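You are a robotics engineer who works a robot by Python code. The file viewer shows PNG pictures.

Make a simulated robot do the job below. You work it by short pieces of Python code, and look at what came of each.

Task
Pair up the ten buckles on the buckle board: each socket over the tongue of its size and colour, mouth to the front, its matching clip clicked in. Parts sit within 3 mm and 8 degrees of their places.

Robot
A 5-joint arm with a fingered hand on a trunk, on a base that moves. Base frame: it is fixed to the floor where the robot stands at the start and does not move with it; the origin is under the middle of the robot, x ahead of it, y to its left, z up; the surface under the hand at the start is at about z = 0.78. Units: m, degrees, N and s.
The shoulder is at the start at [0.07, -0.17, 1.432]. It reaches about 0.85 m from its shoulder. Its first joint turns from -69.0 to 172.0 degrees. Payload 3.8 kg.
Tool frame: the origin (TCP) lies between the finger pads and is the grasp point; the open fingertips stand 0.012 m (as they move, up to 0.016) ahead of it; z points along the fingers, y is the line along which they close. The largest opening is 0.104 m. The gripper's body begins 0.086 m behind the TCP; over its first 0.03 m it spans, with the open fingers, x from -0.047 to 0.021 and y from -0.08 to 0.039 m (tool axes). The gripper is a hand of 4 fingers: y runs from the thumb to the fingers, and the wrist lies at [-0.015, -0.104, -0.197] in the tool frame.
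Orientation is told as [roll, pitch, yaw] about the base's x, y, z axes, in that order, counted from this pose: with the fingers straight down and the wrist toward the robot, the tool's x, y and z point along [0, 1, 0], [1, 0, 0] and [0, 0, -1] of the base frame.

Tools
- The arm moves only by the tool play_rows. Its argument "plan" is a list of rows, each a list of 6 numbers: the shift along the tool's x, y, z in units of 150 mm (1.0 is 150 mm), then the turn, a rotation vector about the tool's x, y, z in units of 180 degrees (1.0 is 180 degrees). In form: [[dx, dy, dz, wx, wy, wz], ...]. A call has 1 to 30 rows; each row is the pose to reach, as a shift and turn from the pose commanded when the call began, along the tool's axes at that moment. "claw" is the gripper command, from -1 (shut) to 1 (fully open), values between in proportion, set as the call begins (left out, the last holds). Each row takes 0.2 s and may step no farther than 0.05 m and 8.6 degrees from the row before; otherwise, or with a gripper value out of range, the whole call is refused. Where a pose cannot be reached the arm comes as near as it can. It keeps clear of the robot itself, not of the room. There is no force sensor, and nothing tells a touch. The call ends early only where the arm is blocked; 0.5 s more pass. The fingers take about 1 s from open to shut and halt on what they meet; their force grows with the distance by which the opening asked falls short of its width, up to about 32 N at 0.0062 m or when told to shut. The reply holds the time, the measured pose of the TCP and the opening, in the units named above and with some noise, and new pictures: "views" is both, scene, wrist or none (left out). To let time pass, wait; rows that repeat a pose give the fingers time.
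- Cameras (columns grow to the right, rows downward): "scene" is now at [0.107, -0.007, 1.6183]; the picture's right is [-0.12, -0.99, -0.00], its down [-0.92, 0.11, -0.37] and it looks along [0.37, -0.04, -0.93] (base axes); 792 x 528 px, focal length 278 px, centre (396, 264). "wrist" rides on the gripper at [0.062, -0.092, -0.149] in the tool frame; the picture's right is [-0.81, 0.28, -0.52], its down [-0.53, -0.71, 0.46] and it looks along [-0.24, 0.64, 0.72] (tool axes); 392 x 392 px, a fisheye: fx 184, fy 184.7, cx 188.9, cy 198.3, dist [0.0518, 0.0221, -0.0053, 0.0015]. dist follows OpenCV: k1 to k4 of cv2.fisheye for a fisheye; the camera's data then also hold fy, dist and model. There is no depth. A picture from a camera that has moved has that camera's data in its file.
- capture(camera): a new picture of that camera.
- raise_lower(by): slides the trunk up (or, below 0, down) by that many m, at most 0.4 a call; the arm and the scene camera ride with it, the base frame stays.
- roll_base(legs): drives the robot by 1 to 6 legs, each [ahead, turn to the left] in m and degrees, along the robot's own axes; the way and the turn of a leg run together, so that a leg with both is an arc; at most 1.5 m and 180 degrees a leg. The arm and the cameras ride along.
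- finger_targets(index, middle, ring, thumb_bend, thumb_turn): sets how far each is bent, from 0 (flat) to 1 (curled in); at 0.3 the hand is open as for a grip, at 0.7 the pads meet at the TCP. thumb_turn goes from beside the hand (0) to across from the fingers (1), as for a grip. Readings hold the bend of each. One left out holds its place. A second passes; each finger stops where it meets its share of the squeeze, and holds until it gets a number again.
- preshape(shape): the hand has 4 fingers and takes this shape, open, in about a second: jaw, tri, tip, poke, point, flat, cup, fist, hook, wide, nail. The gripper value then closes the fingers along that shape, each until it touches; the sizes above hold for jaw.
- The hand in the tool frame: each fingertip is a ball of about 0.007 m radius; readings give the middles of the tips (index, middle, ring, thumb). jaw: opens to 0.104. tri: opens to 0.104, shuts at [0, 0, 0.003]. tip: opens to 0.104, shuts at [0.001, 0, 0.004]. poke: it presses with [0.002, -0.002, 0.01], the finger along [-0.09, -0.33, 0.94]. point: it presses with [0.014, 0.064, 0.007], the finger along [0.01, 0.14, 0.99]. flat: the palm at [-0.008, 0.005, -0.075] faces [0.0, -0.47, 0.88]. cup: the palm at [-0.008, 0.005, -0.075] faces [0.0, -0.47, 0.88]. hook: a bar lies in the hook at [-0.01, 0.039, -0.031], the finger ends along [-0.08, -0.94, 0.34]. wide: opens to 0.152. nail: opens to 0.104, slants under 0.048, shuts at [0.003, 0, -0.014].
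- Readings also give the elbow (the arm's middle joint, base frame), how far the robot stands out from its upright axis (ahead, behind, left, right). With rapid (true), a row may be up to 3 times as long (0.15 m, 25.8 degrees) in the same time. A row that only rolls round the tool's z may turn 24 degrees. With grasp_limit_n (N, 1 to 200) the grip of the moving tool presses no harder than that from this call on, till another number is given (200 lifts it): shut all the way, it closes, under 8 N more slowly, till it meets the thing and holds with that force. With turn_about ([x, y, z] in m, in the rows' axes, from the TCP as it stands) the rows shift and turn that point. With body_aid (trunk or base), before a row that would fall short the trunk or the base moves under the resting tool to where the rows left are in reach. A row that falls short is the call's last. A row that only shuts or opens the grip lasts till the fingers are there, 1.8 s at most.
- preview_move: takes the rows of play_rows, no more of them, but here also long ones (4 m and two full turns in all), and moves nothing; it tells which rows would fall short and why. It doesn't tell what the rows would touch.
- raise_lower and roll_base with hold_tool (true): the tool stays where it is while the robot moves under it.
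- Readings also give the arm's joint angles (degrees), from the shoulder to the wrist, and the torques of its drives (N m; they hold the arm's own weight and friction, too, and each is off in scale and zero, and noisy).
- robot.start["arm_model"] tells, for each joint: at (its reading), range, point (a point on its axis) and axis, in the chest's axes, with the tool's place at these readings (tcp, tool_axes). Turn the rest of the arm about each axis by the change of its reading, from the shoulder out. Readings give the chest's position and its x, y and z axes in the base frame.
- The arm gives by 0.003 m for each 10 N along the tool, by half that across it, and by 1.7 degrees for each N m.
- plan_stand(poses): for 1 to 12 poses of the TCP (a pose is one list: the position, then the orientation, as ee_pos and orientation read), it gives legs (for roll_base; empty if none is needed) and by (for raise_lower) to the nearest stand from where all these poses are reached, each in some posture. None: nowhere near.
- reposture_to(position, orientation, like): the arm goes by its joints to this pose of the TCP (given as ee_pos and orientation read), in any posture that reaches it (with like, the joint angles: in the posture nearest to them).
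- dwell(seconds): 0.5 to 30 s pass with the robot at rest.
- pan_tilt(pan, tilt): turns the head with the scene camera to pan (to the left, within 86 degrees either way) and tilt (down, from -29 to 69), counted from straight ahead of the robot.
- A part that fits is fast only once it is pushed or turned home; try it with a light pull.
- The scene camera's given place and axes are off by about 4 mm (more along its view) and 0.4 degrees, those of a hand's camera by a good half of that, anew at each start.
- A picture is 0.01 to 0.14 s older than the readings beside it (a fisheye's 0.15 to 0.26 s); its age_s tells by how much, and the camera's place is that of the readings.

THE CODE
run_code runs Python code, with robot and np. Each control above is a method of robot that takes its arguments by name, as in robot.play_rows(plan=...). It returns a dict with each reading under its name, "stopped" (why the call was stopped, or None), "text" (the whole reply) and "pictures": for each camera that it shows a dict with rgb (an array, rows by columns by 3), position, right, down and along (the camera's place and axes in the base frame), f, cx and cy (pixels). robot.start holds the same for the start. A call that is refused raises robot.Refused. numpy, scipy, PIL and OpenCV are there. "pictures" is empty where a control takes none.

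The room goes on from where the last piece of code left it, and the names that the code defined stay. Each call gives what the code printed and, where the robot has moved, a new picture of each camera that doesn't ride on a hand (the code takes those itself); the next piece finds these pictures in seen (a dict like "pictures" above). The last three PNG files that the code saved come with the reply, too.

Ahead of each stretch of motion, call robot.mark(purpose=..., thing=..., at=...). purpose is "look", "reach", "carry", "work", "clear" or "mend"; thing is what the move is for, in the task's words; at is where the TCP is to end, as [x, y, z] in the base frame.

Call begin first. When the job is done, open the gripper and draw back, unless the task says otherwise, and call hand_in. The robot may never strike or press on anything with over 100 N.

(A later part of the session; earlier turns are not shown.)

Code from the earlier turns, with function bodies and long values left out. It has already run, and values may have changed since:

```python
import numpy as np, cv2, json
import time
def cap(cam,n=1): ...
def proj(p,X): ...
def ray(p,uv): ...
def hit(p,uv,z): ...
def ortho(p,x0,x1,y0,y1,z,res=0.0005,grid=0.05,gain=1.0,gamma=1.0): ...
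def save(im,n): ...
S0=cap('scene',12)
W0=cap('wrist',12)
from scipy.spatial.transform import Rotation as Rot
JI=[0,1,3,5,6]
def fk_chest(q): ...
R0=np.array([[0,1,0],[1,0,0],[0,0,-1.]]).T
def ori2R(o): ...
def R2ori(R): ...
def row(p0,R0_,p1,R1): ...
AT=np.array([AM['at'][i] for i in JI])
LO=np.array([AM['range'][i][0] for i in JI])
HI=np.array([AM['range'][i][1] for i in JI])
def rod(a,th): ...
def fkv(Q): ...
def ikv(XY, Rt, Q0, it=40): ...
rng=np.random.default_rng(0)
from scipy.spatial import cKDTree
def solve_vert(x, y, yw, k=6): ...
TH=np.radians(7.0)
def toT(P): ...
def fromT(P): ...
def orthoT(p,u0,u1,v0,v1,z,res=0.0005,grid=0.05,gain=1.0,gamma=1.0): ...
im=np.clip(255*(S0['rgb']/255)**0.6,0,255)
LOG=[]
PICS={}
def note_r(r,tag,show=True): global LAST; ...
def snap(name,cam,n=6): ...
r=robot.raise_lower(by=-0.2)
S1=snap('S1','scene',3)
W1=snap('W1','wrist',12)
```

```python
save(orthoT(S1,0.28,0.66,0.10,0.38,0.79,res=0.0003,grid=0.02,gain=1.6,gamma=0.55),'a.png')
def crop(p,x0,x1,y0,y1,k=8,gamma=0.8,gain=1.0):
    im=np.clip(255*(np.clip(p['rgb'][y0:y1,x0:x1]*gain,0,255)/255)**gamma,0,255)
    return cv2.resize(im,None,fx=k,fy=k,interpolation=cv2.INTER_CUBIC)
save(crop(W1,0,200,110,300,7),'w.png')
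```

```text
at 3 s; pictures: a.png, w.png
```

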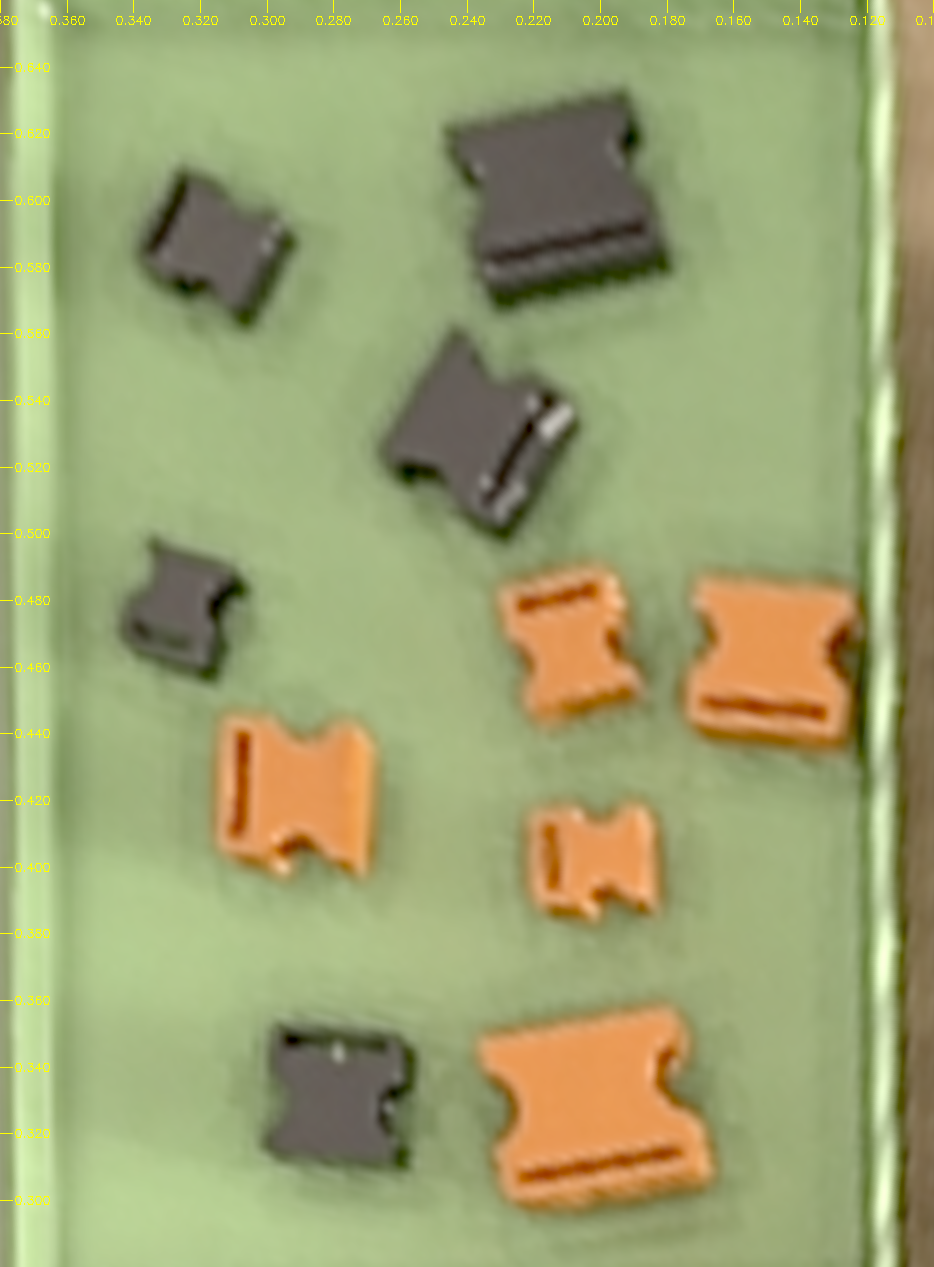

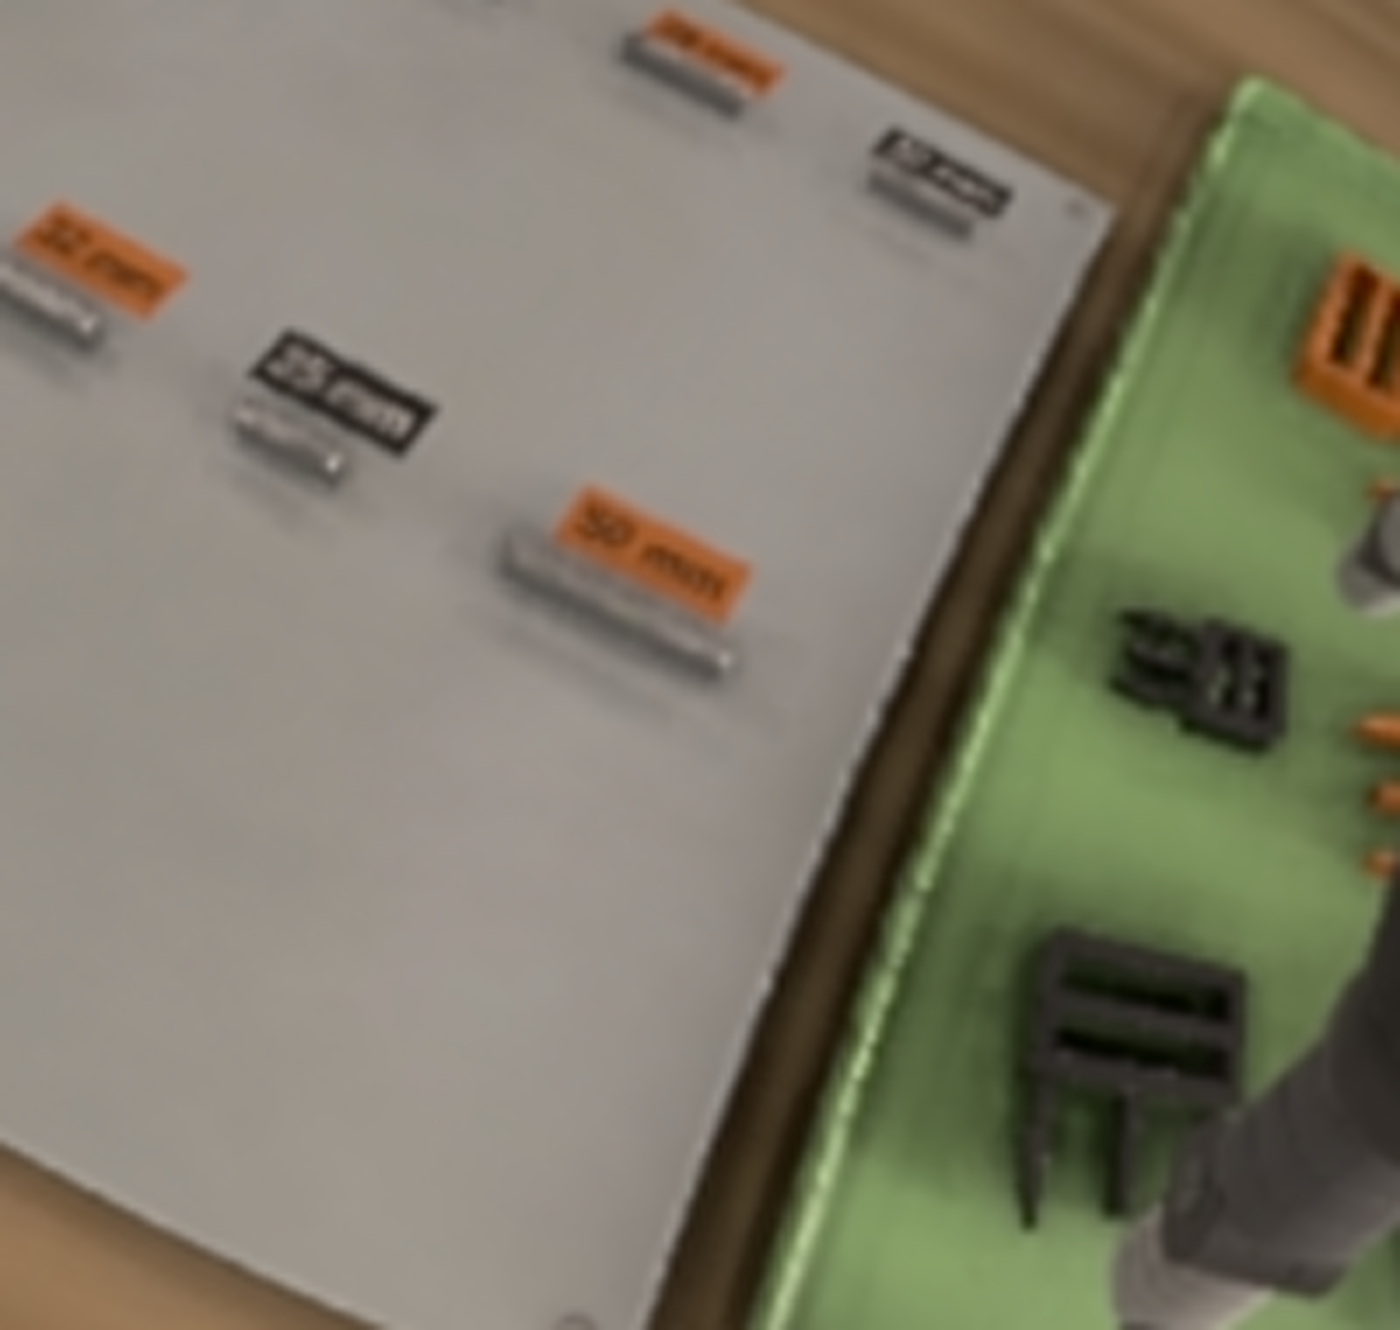

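```python
# dense sample of upright-hand postures
def vert_project(Q,it=15):
    for i in range(it):
        P,R,pts,axs=fkv(Q);z=R[:,:,2]
        e=-z[:,:2]
        J=np.cross(axs,z[:,None,:])[:,:,:2].transpose(0,2,1)
        dq=J.transpose(0,2,1)@np.linalg.solve(J@J.transpose(0,2,1)+1e-6*np.eye(2),e[...,None])
        Q=Q+np.degrees(dq[...,0])
    return Q
Q=rng.uniform(LO,HI,(3000000,5));P,R,pts,axs=fkv(Q)
m=(R[:,2,2]<-np.cos(np.radians(25)))&(P[:,2]<-0.1)
Qv=vert_project(Q[m]);P,R,pts,axs=fkv(Qv)
m=(R[:,2,2]<-0.99999)&(Qv>LO).all(1)&(Qv<HI).all(1)&(P[:,2]<-0.2)&(P[:,0]>0.05)
Qv,Pv,Rv=Qv[m],P[m],R[m];Yv=np.degrees(np.arctan2(Rv[:,1,1],Rv[:,0,1]));print(len(Qv))
del Q,P,R,pts,axs
treev=cKDTree(np.c_[Pv[:,:2],0.15*np.cos(np.radians(Yv)),0.15*np.sin(np.radians(Yv))])
def Rz(a): return Rot.from_euler('z',np.asarray(a,float)[...,None] if np.ndim(a) else a,degrees=True).as_matrix()
def solve_v(x,y,yw,k=6,tilt=0):
    x,y,yw=[np.atleast_1d(np.asarray(a,float)) for a in (x,y,yw)]
    _,idx=treev.query(np.c_[x,y,0.15*np.cos(np.radians(yw)),0.15*np.sin(np.radians(yw))],k=k)
    n=len(x);Rt=Rz(np.repeat(yw,k))@R0@Rot.from_euler('y',tilt,degrees=True).as_matrix()
    Q,P,e=ikv(np.repeat(np.c_[x,y],k,0),Rt,Qv[idx.ravel()],15)
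    return Q.reshape(n,k,5),P.reshape(n,k,3),e.reshape(n,k)
# spheres on the arm in the chest frame
HANDS=np.array([[0,0,-0.03,0.035],[0,0.04,-0.03,0.025],[0,-0.04,-0.03,0.025],[-0.012,0.0,-0.08,0.05],[-0.012,-0.05,-0.11,0.045],[-0.015,-0.08,-0.16,0.05],[0.062,-0.095,-0.155,0.03]])
def spheres(Q):
    P,R,pts,axs=fkv(Q)
    C=[P[:,None]+np.einsum('nij,kj->nki',R,HANDS[:,:3])];rad=list(HANDS[:,3])
    for a,b,r_ in [(1,2,0.07),(2,3,0.055)]:
        for t in np.linspace(0,1,5): C.append((pts[:,a]*(1-t)+pts[:,b]*t)[:,None]);rad.append(r_)
    return np.concatenate(C,1),np.array(rad),P,R
def clear_env(Q,base,zc):
    # base=(u,v,H) table frame; returns wall clearance
    C,rad,P,R=spheres(np.atleast_2d(Q));base=np.atleast_2d(base);H=np.radians(base[:,2])[:,None]
    u=base[:,:1]+np.cos(H)*C[...,0]-np.sin(H)*C[...,1];v=base[:,1:2]+np.sin(H)*C[...,0]+np.cos(H)*C[...,1];z=C[...,2]+np.reshape(zc,(-1,1))
    d=np.minimum(0.405-v,0.86-u)
    ds=np.sqrt(np.maximum(0,0.63-u)**2+np.maximum(0,v+0.73)**2+np.maximum(0,z-1.12)**2)
    return (np.minimum(d,ds)-rad).min(1)
def options(u,v,yawT,bases,ztool=0.797,tilt=0,marg=4):
    bases=np.asarray(bases,float);H=np.radians(bases[:,2]);du=u-bases[:,0];dv=v-bases[:,1]
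    x=np.cos(H)*du+np.sin(H)*dv;y=-np.sin(H)*du+np.cos(H)*dv
    Q,P,e=solve_v(x,y,yawT-bases[:,2],tilt=tilt)
    out=[]
    for i in range(len(bases)):
        seen=[]
        for k in range(Q.shape[1]):
            q=Q[i,k]
            if e[i,k]>2e-4 or min((q-LO).min(),(HI-q).min())<marg or P[i,k,2]<-0.64 or P[i,k,2]>-0.22: continue
            if any(np.abs(q-s_).max()<1 for s_ in seen): continue
            seen.append(q);zc=ztool-P[i,k,2];c=clear_env(q,bases[i],zc)[0]
            if c>0.012: out.append(dict(base=bases[i],q=q,zc=zc,clr=c,xy=P[i,k,:2]))
    return out
SOCK={'B50':(0.602,0.213,12),'B25':(0.588,0.316,-118),'B38':(0.531,0.236,57),'B20':(0.478,0.326,-20),'O25':(0.469,0.209,-165),'O38':(0.463,0.148,-5),'O32':(0.423,0.292,-95),'O20':(0.403,0.202,-87),'B32':(0.332,0.279,176),'O50':(0.329,0.201,10)}
TONG={'O25':(0.545,0.052),'B50':(0.545,-0.024),'B20':(0.545,-0.098),'O38':(0.545,-0.166),'B32':(0.545,-0.24),'B38':(0.40,0.044),'O20':(0.40,-0.023),'O32':(0.40,-0.087),'B25':(0.40,-0.155),'O50':(0.40,-0.232)}
def rngs(o):
    hs=sorted(set(int(a['base'][2]) for a in o))
    return '%d..%d'%(hs[0],hs[-1]) if hs else '-'
def survey(pos):
    bases=[(pos[0],pos[1],h) for h in range(-20,131,5)]
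    for n,(u,v,ph) in SOCK.items():
        tu,tv=TONG[n];txt=n
        for g in [0,90,180,270]:
            a=options(u,v,ph+180+g,bases);b=options(tu-0.015,tv,g,bases)
            txt+=' | g%d %s > %s'%(g,rngs(a),rngs(b))
        print(txt)
survey((0,0));print();survey((0,-0.1))
```

```text
49027
B50 | g0 - > 30..60 | g90 75..80 > 30..100 | g180 50..80 > - | g270 60..115 > 55..55
B25 | g0 60..120 > -20..25 | g90 75..85 > 10..20 | g180 - > - | g270 - > 45..45
B38 | g0 - > - | g90 80..85 > 40..85 | g180 55..90 > 10..10 | g270 65..75 > 65..65
B20 | g0 75..85 > 15..50 | g90 - > 25..95 | g180 - > - | g270 65..105 > 45..45
O25 | g0 65..95 > 40..75 | g90 55..110 > 35..95 | g180 - > - | g270 - > 60..60
O38 | g0 55..55 > -5..40 | g90 65..65 > 20..90 | g180 70..110 > - | g270 45..90 > 40..40
O32 | g0 65..100 > - | g90 70..75 > 15..30 | g180 - > - | g270 90..105 > 55..55
O20 | g0 55..95 > - | g90 - > 25..80 | g180 75..75 > - | g270 85..110 > 60..60
B32 | g0 105..125 > -20..40 | g90 85..100 > 15..85 | g180 75..80 > - | g270 - > 30..35
O50 | g0 - > 15..20 | g90 - > 0..90 | g180 - > - | g270 75..100 > 35..40

B50 | g0 - > 45..85 | g90 80..85 > 40..95 | g180 65..85 > - | g270 70..120 > 60..60
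B25 | g0 70..130 > - | g90 95..115 > 20..80 | g180 - > - | g270 - > -
B38 | g0 - > - | g90 85..95 > 55..90 | g180 25..105 > - | g270 75..130 > -
B20 | g0 85..100 > 35..65 | g90 - > 30..105 | g180 - > - | g270 40..115 > 55..55
O25 | g0 75..115 > 55..110 | g90 65..115 > 45..100 | g180 - > - | g270 85..85 > 65..65
O38 | g0 65..65 > 20..55 | g90 - > 25..100 | g180 80..100 > - | g270 55..100 > 50..50
O32 | g0 75..115 > - | g90 80..90 > 35..85 | g180 - > 10..10 | g270 95..105 > -
O20 | g0 65..105 > - | g90 70..75 > 45..85 | g180 80..80 > 10..10 | g270 90..115 > -
B32 | g0 105..115 > 5..45 | g90 80..110 > 20..95 | g180 85..90 > - | g270 - > 40..45
O50 | g0 80..80 > 15..20 | g90 - > 10..25 | g180 105..130 > - | g270 75..110 > 50..50
at 3 s; pictures: none, as the robot has not moved
```

```python
def sens(Q):
    P,R,pts,axs=fkv(Q)
    Jp=np.cross(axs,P[:,None]-pts)
    J=np.concatenate([Jp[:,:,:2],axs],2).transpose(0,2,1)
    Ji=np.linalg.inv(J+1e-9*np.eye(5))
    dz=np.einsum('nk,nkj->nj',Jp[:,:,2],Ji)   # dz per (x,y,wx,wy,wz)
    return Ji,dz
def optv(u,v,yawT,bases,ztool=0.797,tilt=0,marg=5,k=4):
    H=np.radians(bases[:,2]);du=u-bases[:,0];dv=v-bases[:,1]
    x=np.cos(H)*du+np.sin(H)*dv;y=-np.sin(H)*du+np.cos(H)*dv
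    yw=yawT-bases[:,2]
    d,_=treev.query(np.c_[x,y,0.15*np.cos(np.radians(yw)),0.15*np.sin(np.radians(yw))])
    ii=np.where((d<(0.025 if tilt==0 else 0.08))&(x>0.15)&(y<-0.22))[0]
    if len(ii)==0: return dict(b=np.zeros((0,3)),q=np.zeros((0,5)),zc=np.zeros(0),c=np.zeros(0),dz=np.zeros((0,5)))
    Q,P,e=solve_v(x[ii],y[ii],yw[ii],k=k,tilt=tilt)
    B=np.repeat(bases[ii],k,0);Q=Q.reshape(-1,5);P=P.reshape(-1,3);e=e.ravel()
    Ji,dz=sens(Q)
    dq=np.degrees(np.linalg.norm(Ji[:,:,:2],axis=2))*0.012+np.abs(Ji[:,:,4])*2
    mg=np.minimum(Q-LO,HI-Q)
    ok=(e<2e-4)&((mg-dq).min(1)>marg-3)&(mg.min(1)>marg)&(P[:,2]>-0.635)&(P[:,2]<-0.27)&(dq.max(1)<14)
    B,Q,P,dq,dz=B[ok],Q[ok],P[ok],dq[ok],dz[ok]
    if len(B)==0: return dict(b=B,q=Q,zc=np.zeros(0),c=np.zeros(0),dz=dz)
    _,iu=np.unique(np.round(np.c_[B*[100,100,1],Q/2]),axis=0,return_index=True)
    B,Q,P,dq,dz=B[iu],Q[iu],P[iu],dq[iu],dz[iu]
    zc=ztool-P[:,2];cl=clear_env(Q,B,zc);ok=cl>0.015
    c=0.15*dq.max(1)+1.0*np.linalg.norm(dz[:,:2],axis=1)
    return dict(b=B[ok],q=Q[ok],zc=zc[ok],c=c[ok],dz=dz[ok])
GB=np.array([(u,v,h) for u in np.arange(-0.16,0.041,0.04) for v in np.arange(-0.6,0.031,0.03) for h in np.arange(-22,131,5)])
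t=time.time();OP={}
for n,(u,v,ph) in SOCK.items():
    tu,tv=TONG[n];txt=n
    for g in [0,180]:
        a=optv(u,v,ph+180+g,GB);b=optv(tu-0.015,tv,g,GB);OP[n,g]=(a,b)
        txt+=' | g%d %d > %d'%(g,len(a['b']),len(b['b']))
    print(txt)
print(time.time()-t)
```

```text
B50 | g0 0 > 566 | g180 218 > 5
B25 | g0 259 > 387 | g180 0 > 47
B38 | g0 0 > 443 | g180 314 > 71
B20 | g0 92 > 565 | g180 0 > 6
O25 | g0 455 > 532 | g180 1 > 6
O38 | g0 39 > 525 | g180 410 > 4
O32 | g0 650 > 428 | g180 0 > 58
O20 | g0 840 > 439 | g180 23 > 68
B32 | g0 253 > 537 | g180 131 > 5
O50 | g0 53 > 391 | g180 380 > 33
10.878967761993408
at 3 s; pictures: none, as the robot has not moved
```

```python
def wrap(a): return (a+180)%360-180
def base_cost(B0,B1):
    # cheapest of arc+turn, turn+arc, turn-straight-turn (matrix)
    d=B1[None,:,:2]-B0[:,None,:2];L=np.linalg.norm(d,axis=2);ang=np.degrees(np.arctan2(d[...,1],d[...,0]))
    H0=B0[:,None,2];H1=B1[None,:,2]
    best=np.where(L<0.012,np.abs(H1-H0)/30+np.where(np.abs(H1-H0)>1,1,0),99.)
    for sg in [0,180]:
        a0=wrap(ang+sg-H0);a1=wrap(H1-ang-sg)
        lat=L*np.abs(np.sin(np.radians((a0-a1)/2)))
        one=np.where((lat<0.012)&(np.abs(a0)<90),1+np.hypot(L/0.2,np.abs(a0+a1)/30),99)
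        two=2+np.minimum(np.hypot(L/0.2,2*np.abs(a0)/30)+np.abs(a1-a0)/30,np.hypot(L/0.2,2*np.abs(a1)/30)+np.abs(a0-a1)/30)
        three=3+L/0.2+(np.abs(a0)+np.abs(a1))/30
        best=np.minimum(best,np.minimum(one,np.minimum(two,three)))
    return best
def trans(a,b):
    return (base_cost(a['b'],b['b'])+np.abs(a['q'][:,None]-b['q'][None]).max(2)/40+np.abs(a['zc'][:,None]-b['zc'][None])/0.08+b['c'][None]).astype(np.float32)
def sub(o,n):
    if len(o['c'])<=n: return o
    i=np.argsort(o['c']+rng.uniform(0,1.0,len(o['c'])))[:n];return {k:v[i] for k,v in o.items()}
def plan_order(OP,start,prec,iters=1500,first=None,nmax=350):
    names=sorted(set(k[0] for k in OP))
    PK={};PL={};IN={}
    for n in names:
        gs=[g for (m,g) in OP if m==n and len(OP[m,g][0]['c']) and len(OP[m,g][1]['c'])]
        aa=[sub(OP[n,g][0],nmax) for g in gs];bb=[sub(OP[n,g][1],nmax) for g in gs]
        cat=lambda L:dict({k:np.concatenate([o[k] for o in L]) for k in L[0]},g=np.concatenate([np.full(len(o['c']),i) for o,i in zip(L,gs)]))
        PK[n]=cat(aa);PL[n]=cat(bb);IN[n]=trans(PK[n],PL[n])+1000*(PK[n]['g'][:,None]!=PL[n]['g'][None])
    TR={(m,n):trans(PL[m],PK[n]) for m in names for n in names if m!=n};ST={n:trans(start,PK[n])[0] for n in names}
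    def ev(order,back=False):
        c=ST[order[0]];bp=[]
        for i,n in enumerate(order):
            if i>0: M=c[:,None]+TR[order[i-1],n];bp.append(M.argmin(0) if back else None);c=M.min(0)
            M=c[:,None]+IN[n];bp.append(M.argmin(0) if back else None);c=M.min(0)
        if not back: return c.min()
        j=[c.argmin()]
        for b in bp[::-1]: j.append(b[j[-1]])
        j=j[::-1];return [(n,{k:v[j[2*i]] for k,v in PK[n].items()},{k:v[j[2*i+1]] for k,v in PL[n].items()}) for i,n in enumerate(order)]
    okp=lambda o:all(o.index(a)<o.index(b) for a,b in prec if a in o and b in o) and (first is None or o[0]==first)
    while True:
        o=list(rng.permutation(names))
        if okp(o):break
    c=ev(o)
    for it in range(iters if len(names)>1 else 0):
        o2=o.copy();x=o2.pop(rng.integers(len(o)));o2.insert(rng.integers(len(o)),x)
        if not okp(o2) or o2==o: continue
        c2=ev(o2)
        if c2<c+0.3*(1-it/iters)*rng.exponential(): o,c=o2,c2
    return c,ev(o,True)
def showplan(pl):
    for n,a,b in pl: print(n,'g',a['g'],'pick',a['b'].round(2),a['q'].round(),'zc %.2f'%a['zc'],'| place',b['b'].round(2),b['q'].round(),'zc %.2f'%b['zc'])
start=dict(b=np.array([[0,0,-7.]]),q=AT[None],zc=np.array([1.15]))
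t=time.time();c,PLAN=plan_order(OP,start,[('B38','O25')],iters=800,first='O32');print(c,time.time()-t);showplan(PLAN)
```

```text
121.6497175693512 5.19258451461792
O32 g 0 pick [ 0.  0. 73.] [-51. 112. 125. -27. 102.] zc 1.16 | place [-4.0e-02 -2.1e-01  8.3e+01] [-53.  55. 134. -90. 126.] zc 1.26
B25 g 0 pick [-4.00e-02 -1.20e-01  1.03e+02] [-60.  88.  66.   1. 123.] zc 1.24 | place [ 0.   -0.33 93.  ] [-51.  49. 135. -98. 128.] zc 1.25
O20 g 0 pick [ 0.   -0.21 93.  ] [-53.  98. 110. -20.  98.] zc 1.22 | place [ 0.   -0.21 93.  ] [-48.  47. 134. -99. 125.] zc 1.26
B38 g 180 pick [ 0.   -0.12 93.  ] [-59.  90.  98. -29. 120.] zc 1.26 | place [ 0.   -0.18 68.  ] [-60. 137. 107.  38.  35.] zc 1.16
B20 g 0 pick [ 4.0e-02 -3.0e-02  8.8e+01] [-60. 112.  86.  42.  50.] zc 1.19 | place [ 4.0e-02 -2.7e-01  8.8e+01] [-41.  45. 105. -72. 116.] zc 1.35
O25 g 0 pick [ 4.00e-02 -1.80e-01  1.03e+02] [-20.  39.  90. -73. 101.] zc 1.37 | place [ 4.0e-02 -2.4e-01  9.3e+01] [-21.  38.  90. -75. 105.] zc 1.38
B50 g 180 pick [ 4.0e-02 -2.4e-01  9.3e+01] [ 11.  37.  54. -58.  76.] zc 1.36 | place [ 4.0e-02 -3.6e-01  7.8e+01] [-60. 130.  74.  67.  39.] zc 1.11
O38 g 0 pick [ 4.0e-02 -2.7e-01  9.3e+01] [-60. 118.  77.  56.  46.] zc 1.15 | place [ 4.0e-02 -3.6e-01  8.8e+01] [-36.  44. 103. -74. 112.] zc 1.36
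B32 g 0 pick [  0.    -0.21 113.  ] [ -3.  33.  81. -94. 114.] zc 1.36 | place [ 4.0e-02 -4.5e-01  8.8e+01] [-33.  42. 102. -75. 110.] zc 1.36
O50 g 180 pick [  0.    -0.21 113.  ] [-23.  37. 101. -90. 114.] zc 1.35 | place [ 4.0e-02 -5.1e-01  7.8e+01] [-60. 131. 109.  32.  39.] zc 1.17
at 3 s; pictures: none, as the robot has not moved
```

```python
np.set_printoptions(suppress=True,linewidth=160)
save(crop(S1,460,720,230,340,6,gamma=0.6),'a.png')
def qnow(): return np.array([LAST['joint angles'][i] for i in JI])
def rows_chest(Qs,q0):
    P0,R0_,_,_=fkv(q0);P,R,_,_=fkv(np.array(Qs))
    return [[float(x) for x in row(P0[0],R0_[0],p,r)] for p,r in zip(P,R)]
def jline(q0,q1,dp=0.04,da=7.5):
    T=np.linspace(0,1,201);Q=q0+T[:,None]*(q1-q0);P,R,_,_=fkv(Q)
    ds=np.maximum(np.linalg.norm(np.diff(P,axis=0),axis=1)/dp,np.degrees(Rot.from_matrix(R[:-1].transpose(0,2,1)@R[1:]).magnitude())/da)
    S=np.r_[0,np.cumsum(ds)];n=max(1,int(np.ceil(S[-1])))
    return q0+np.interp(np.arange(1,n+1)/n*S[-1],S,T)[:,None]*(q1-q0)
for n,a,b in PLAN:
    for o in (a,b):
        Qs=jline(AT,o['q'])
        if len(Qs)>30: Qs=jline(AT,o['q'],0.08,15)
        r=robot.preview_move(plan=rows_chest(Qs,AT))
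        print(n,o['q'].round(),len(Qs),r['text'].split('\n')[0][:190])
```

```text
O32 [-51. 112. 125. -27. 102.] 2 every row is in reach
O32 [-53.  55. 134. -90. 126.] 12 every row is in reach
B25 [-60.  88.  66.   1. 123.] 12 every row is in reach
B25 [-51.  49. 135. -98. 128.] 13 every row is in reach
O20 [-53.  98. 110. -20.  98.] 4 every row is in reach
O20 [-48.  47. 134. -99. 125.] 13 every row is in reach
B38 [-59.  90.  98. -29. 120.] 8 every row is in reach
B38 [-60. 137. 107.  38.  35.] 16 every row is in reach
B20 [-60. 112.  86.  42.  50.] 10 every row is in reach
B20 [-41.  45. 105. -72. 116.] 13 every row is in reach
O25 [-20.  39.  90. -73. 101.] 14 every row is in reach
O25 [-21.  38.  90. -75. 105.] 15 every row is in reach
B50 [ 11.  37.  54. -58.  76.] 19 every row is in reach
B50 [-60. 130.  74.  67.  39.] 14 every row is in reach
O38 [-60. 118.  77.  56.  46.] 12 every row is in reach
O38 [-36.  44. 103. -74. 112.] 13 every row is in reach
B32 [ -3.  33.  81. -94. 114.] 19 every row is in reach
B32 [-33.  42. 102. -75. 110.] 13 every row is in reach
O50 [-23.  37. 101. -90. 114.] 16 every row is in reach
O50 [-60. 131. 109.  32.  39.] 14 every row is in reach
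at 3 s; pictures: scene, a.png
```

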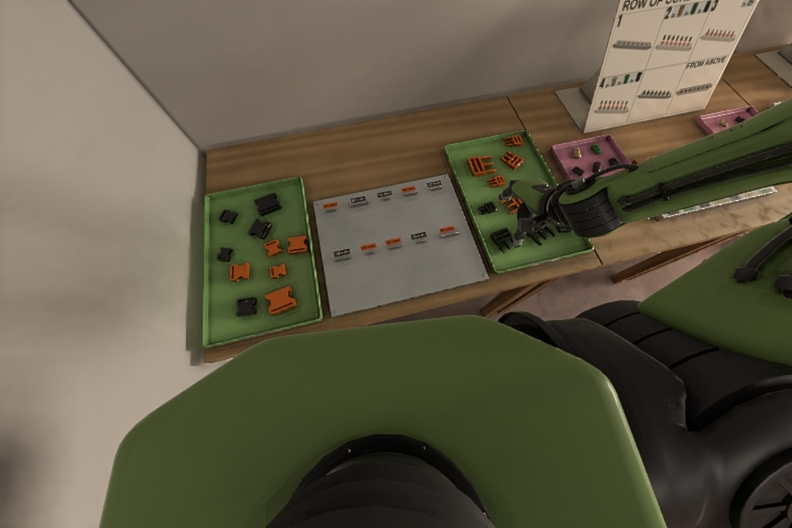

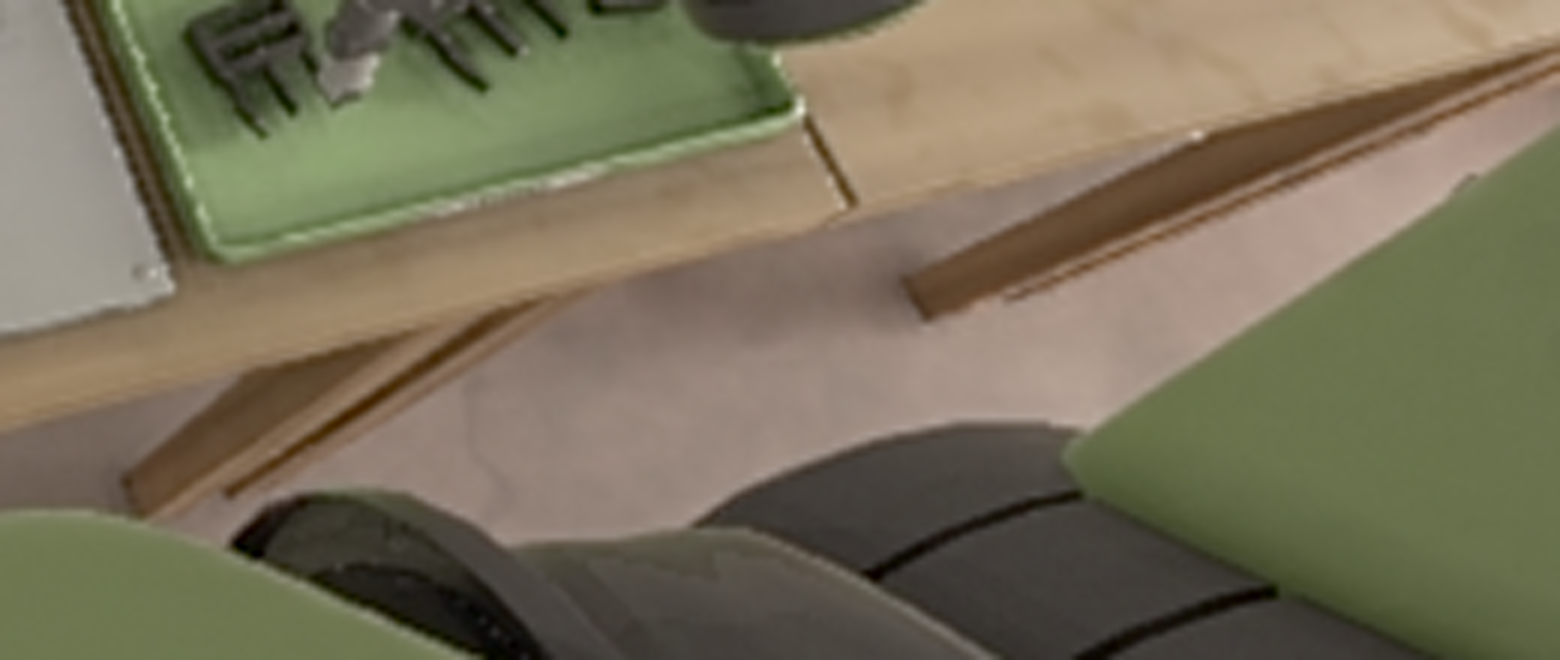

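```python
print([toT(hit(S1,np.array(uv),0.0)).round(3).tolist() for uv in [(480.2,310),(483.5,316.3),(497.5,312.3),(610.5,276),(614,283)]])
robot.mark(purpose='reach',thing='orange 32 mm socket',at=fromT([0.423,0.292,0.797]).round(3).tolist())
r=robot.preshape(shape='tri');note_r(r,'tri');print(r['fingertips'],r['bend'])
r=robot.roll_base(legs=[[0,30]]);note_r(r,'turn30');print(r['stands out'],r['chest axes'])
S2=snap('S2','scene',3);W2=snap('W2','wrist',12)
print(W2['position'],W2['along'],S2['position'],S2['right'])
save(crop(W2,0,392,0,392,3),'w.png')
```

```text
[[0.31, -0.516, 0.0], [0.275, -0.521, 0.0], [0.278, -0.598, 0.0], [0.319, -1.263, 0.0], [0.279, -1.261, 0.0]]
tri | t 3.5 stop None ee [0.3983, -0.2986, 0.8827] [0.0, 0.0, 0.1] w 0.1018 
   q [-53.0, 121.0, 132.9, -42.9, 121.0] tq [7.93, 5.87, 0.7, -0.39, 0.1] base [-0.0007, 0.0037, 0.2] chest [-0.0007, -0.0009, 1.2314]
[[0.0089, 0.0584, 0.0027], [-0.0092, 0.0591, 0.0041], [-0.0249, -0.0073, -0.0503], [-0.0007, -0.0587, 0.002]] [0.31, 0.3, 0.92, 0.3, 0.97]
turn30 | t 5.5 stop None ee [0.4948, -0.064, 0.8815] [0.1, 0.0, 29.4] w 0.1018 
   q [-53.1, 121.1, 132.8, -42.8, 121.1] tq [8.88, 5.84, 0.43, -0.28, 0.02] base [-0.0023, -0.0013, 29.5] chest [-0.0007, -0.0013, 1.2314]
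[0.474, 0.272, 0.309, 0.541] [[0.8703, 0.4925, 0.0003], [-0.4925, 0.8703, 0.0006], [0.0, -0.0007, 1.0]]
[ 0.3833 -0.0554  1.031 ] [ 0.6797  0.1055 -0.7258] [0.0963 0.046  1.4185] [ 0.3884 -0.9215 -0.0006]
at 5 s; pictures: scene, w.png
```

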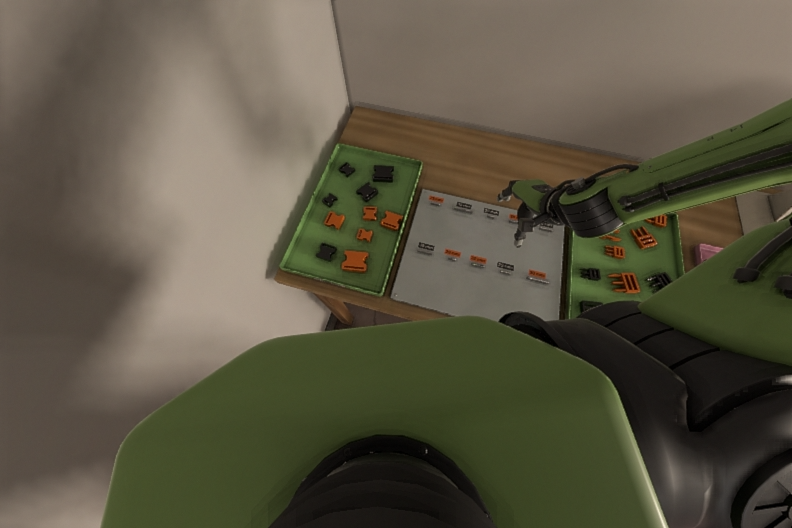

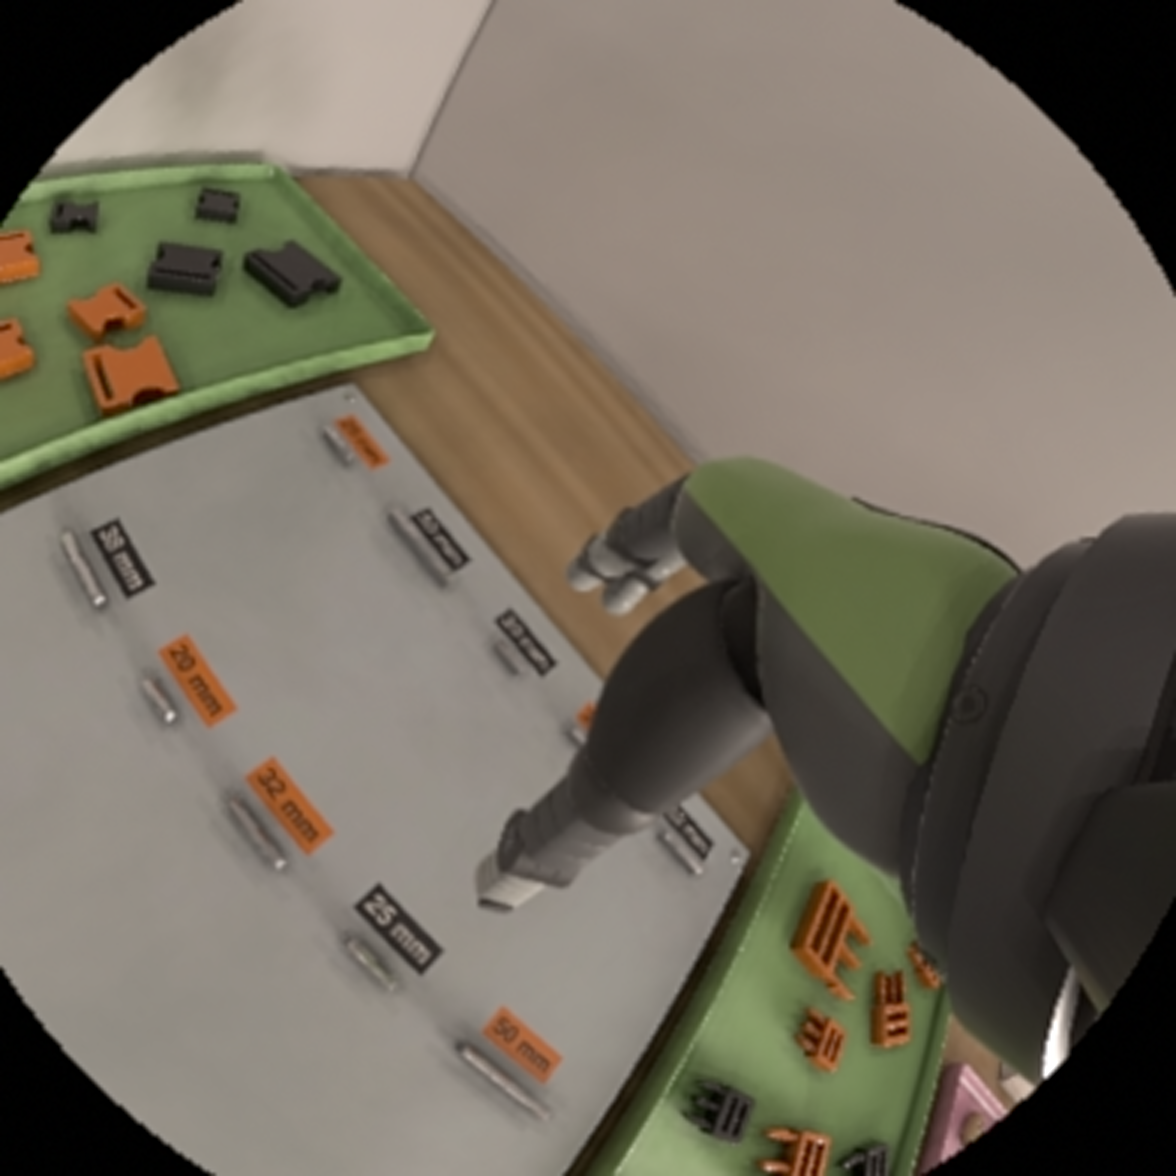

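```python
r=robot.roll_base(legs=[[0,50]]);note_r(r,'turn80');print(r['stands out'],r['chest axes'])
S3=snap('S3','scene',3);W3=snap('W3','wrist',12)
print(W3['position'],W3['along'],S3['position'],S3['right'])
save(crop(W3,0,392,0,392,3,gamma=0.7),'w.png')
```

```text
turn80 | t 8.2 stop None ee [0.3619, 0.3424, 0.8808] [0.0, 0.0, 80.2] w 0.1018 
   q [-53.0, 121.0, 132.9, -42.9, 121.1] tq [8.69, 6.01, 0.65, -0.3, 0.08] base [-0.0019, -0.0023, 80.3] chest [-0.0002, -0.0007, 1.2314]
[0.475, 0.272, 0.309, 0.541] [[0.1705, 0.9854, 0.0001], [-0.9854, 0.1705, 0.0004], [0.0004, -0.0002, 1.0]]
[0.2853 0.2614 1.0304] [ 0.348   0.5936 -0.7256] [0.0253 0.104  1.4185] [ 0.959  -0.2836 -0.0004]
at 8 s; pictures: scene, w.png
```

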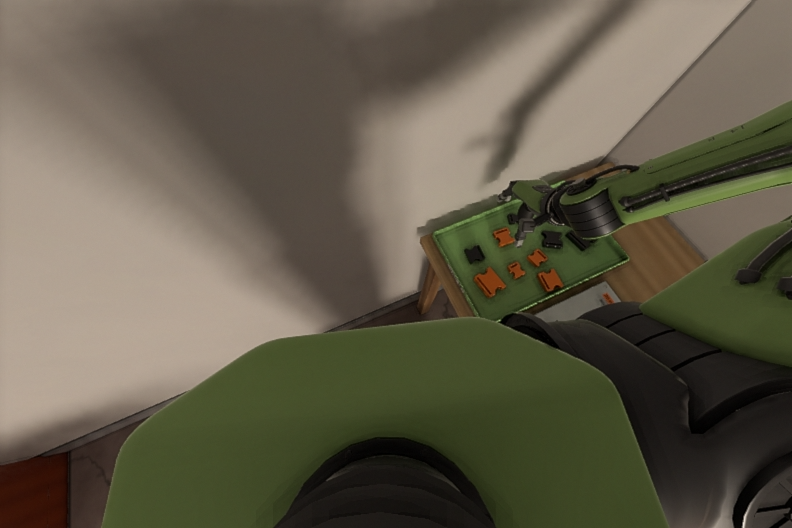

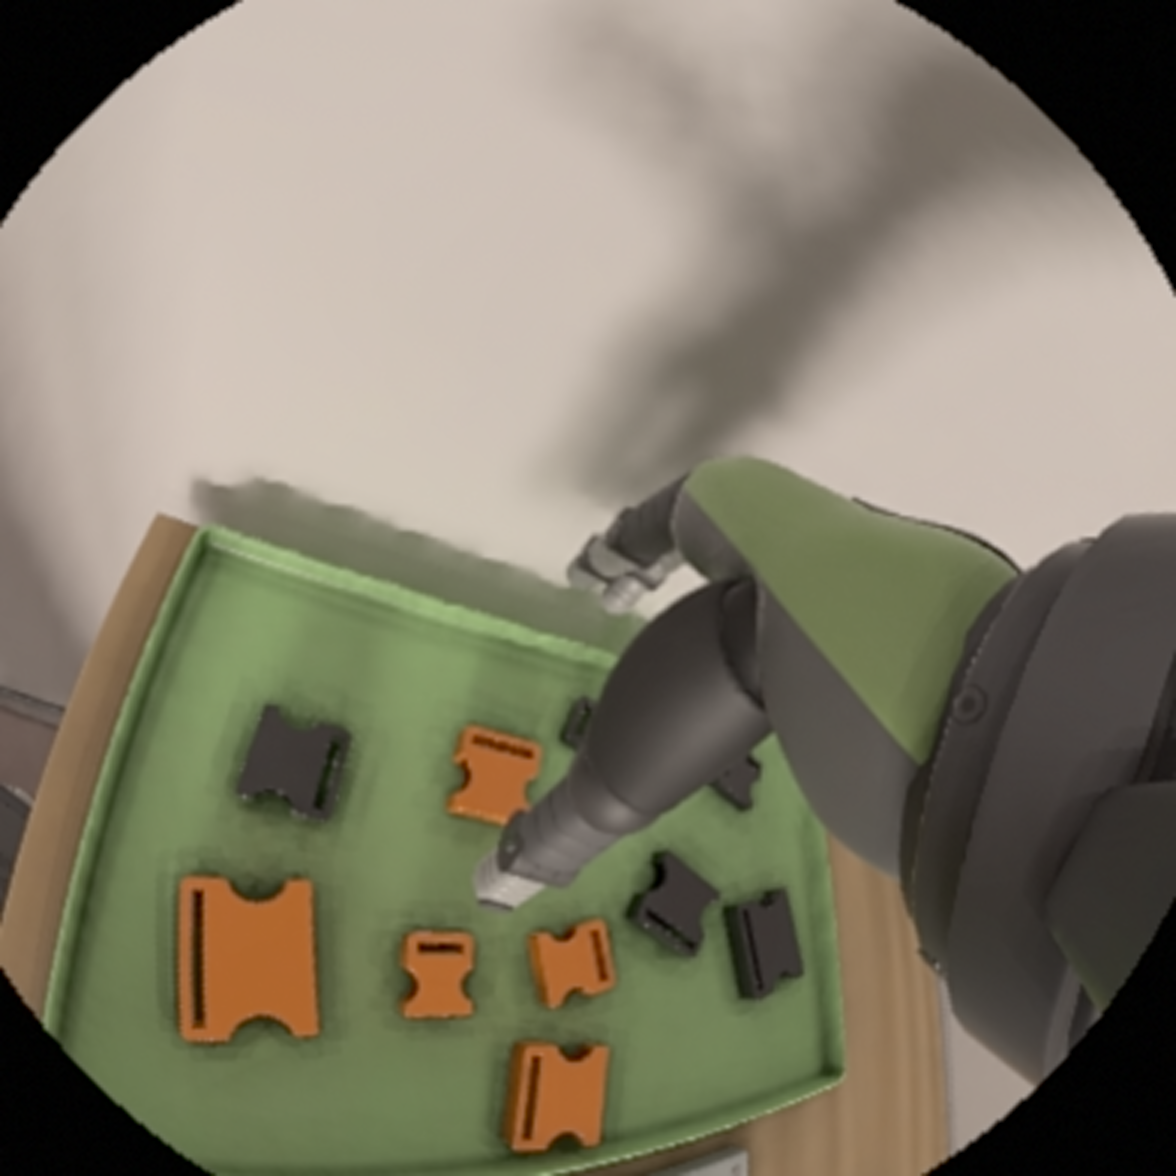

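```python
W3=snap('W3','wrist',24)
save(crop(W3,50,280,225,392,7,gamma=0.7),'a.png')
save(crop(W2,0,140,50,220,8,gamma=0.65),'b.png')
```

```text
at 8 s; pictures: a.png, b.png
```

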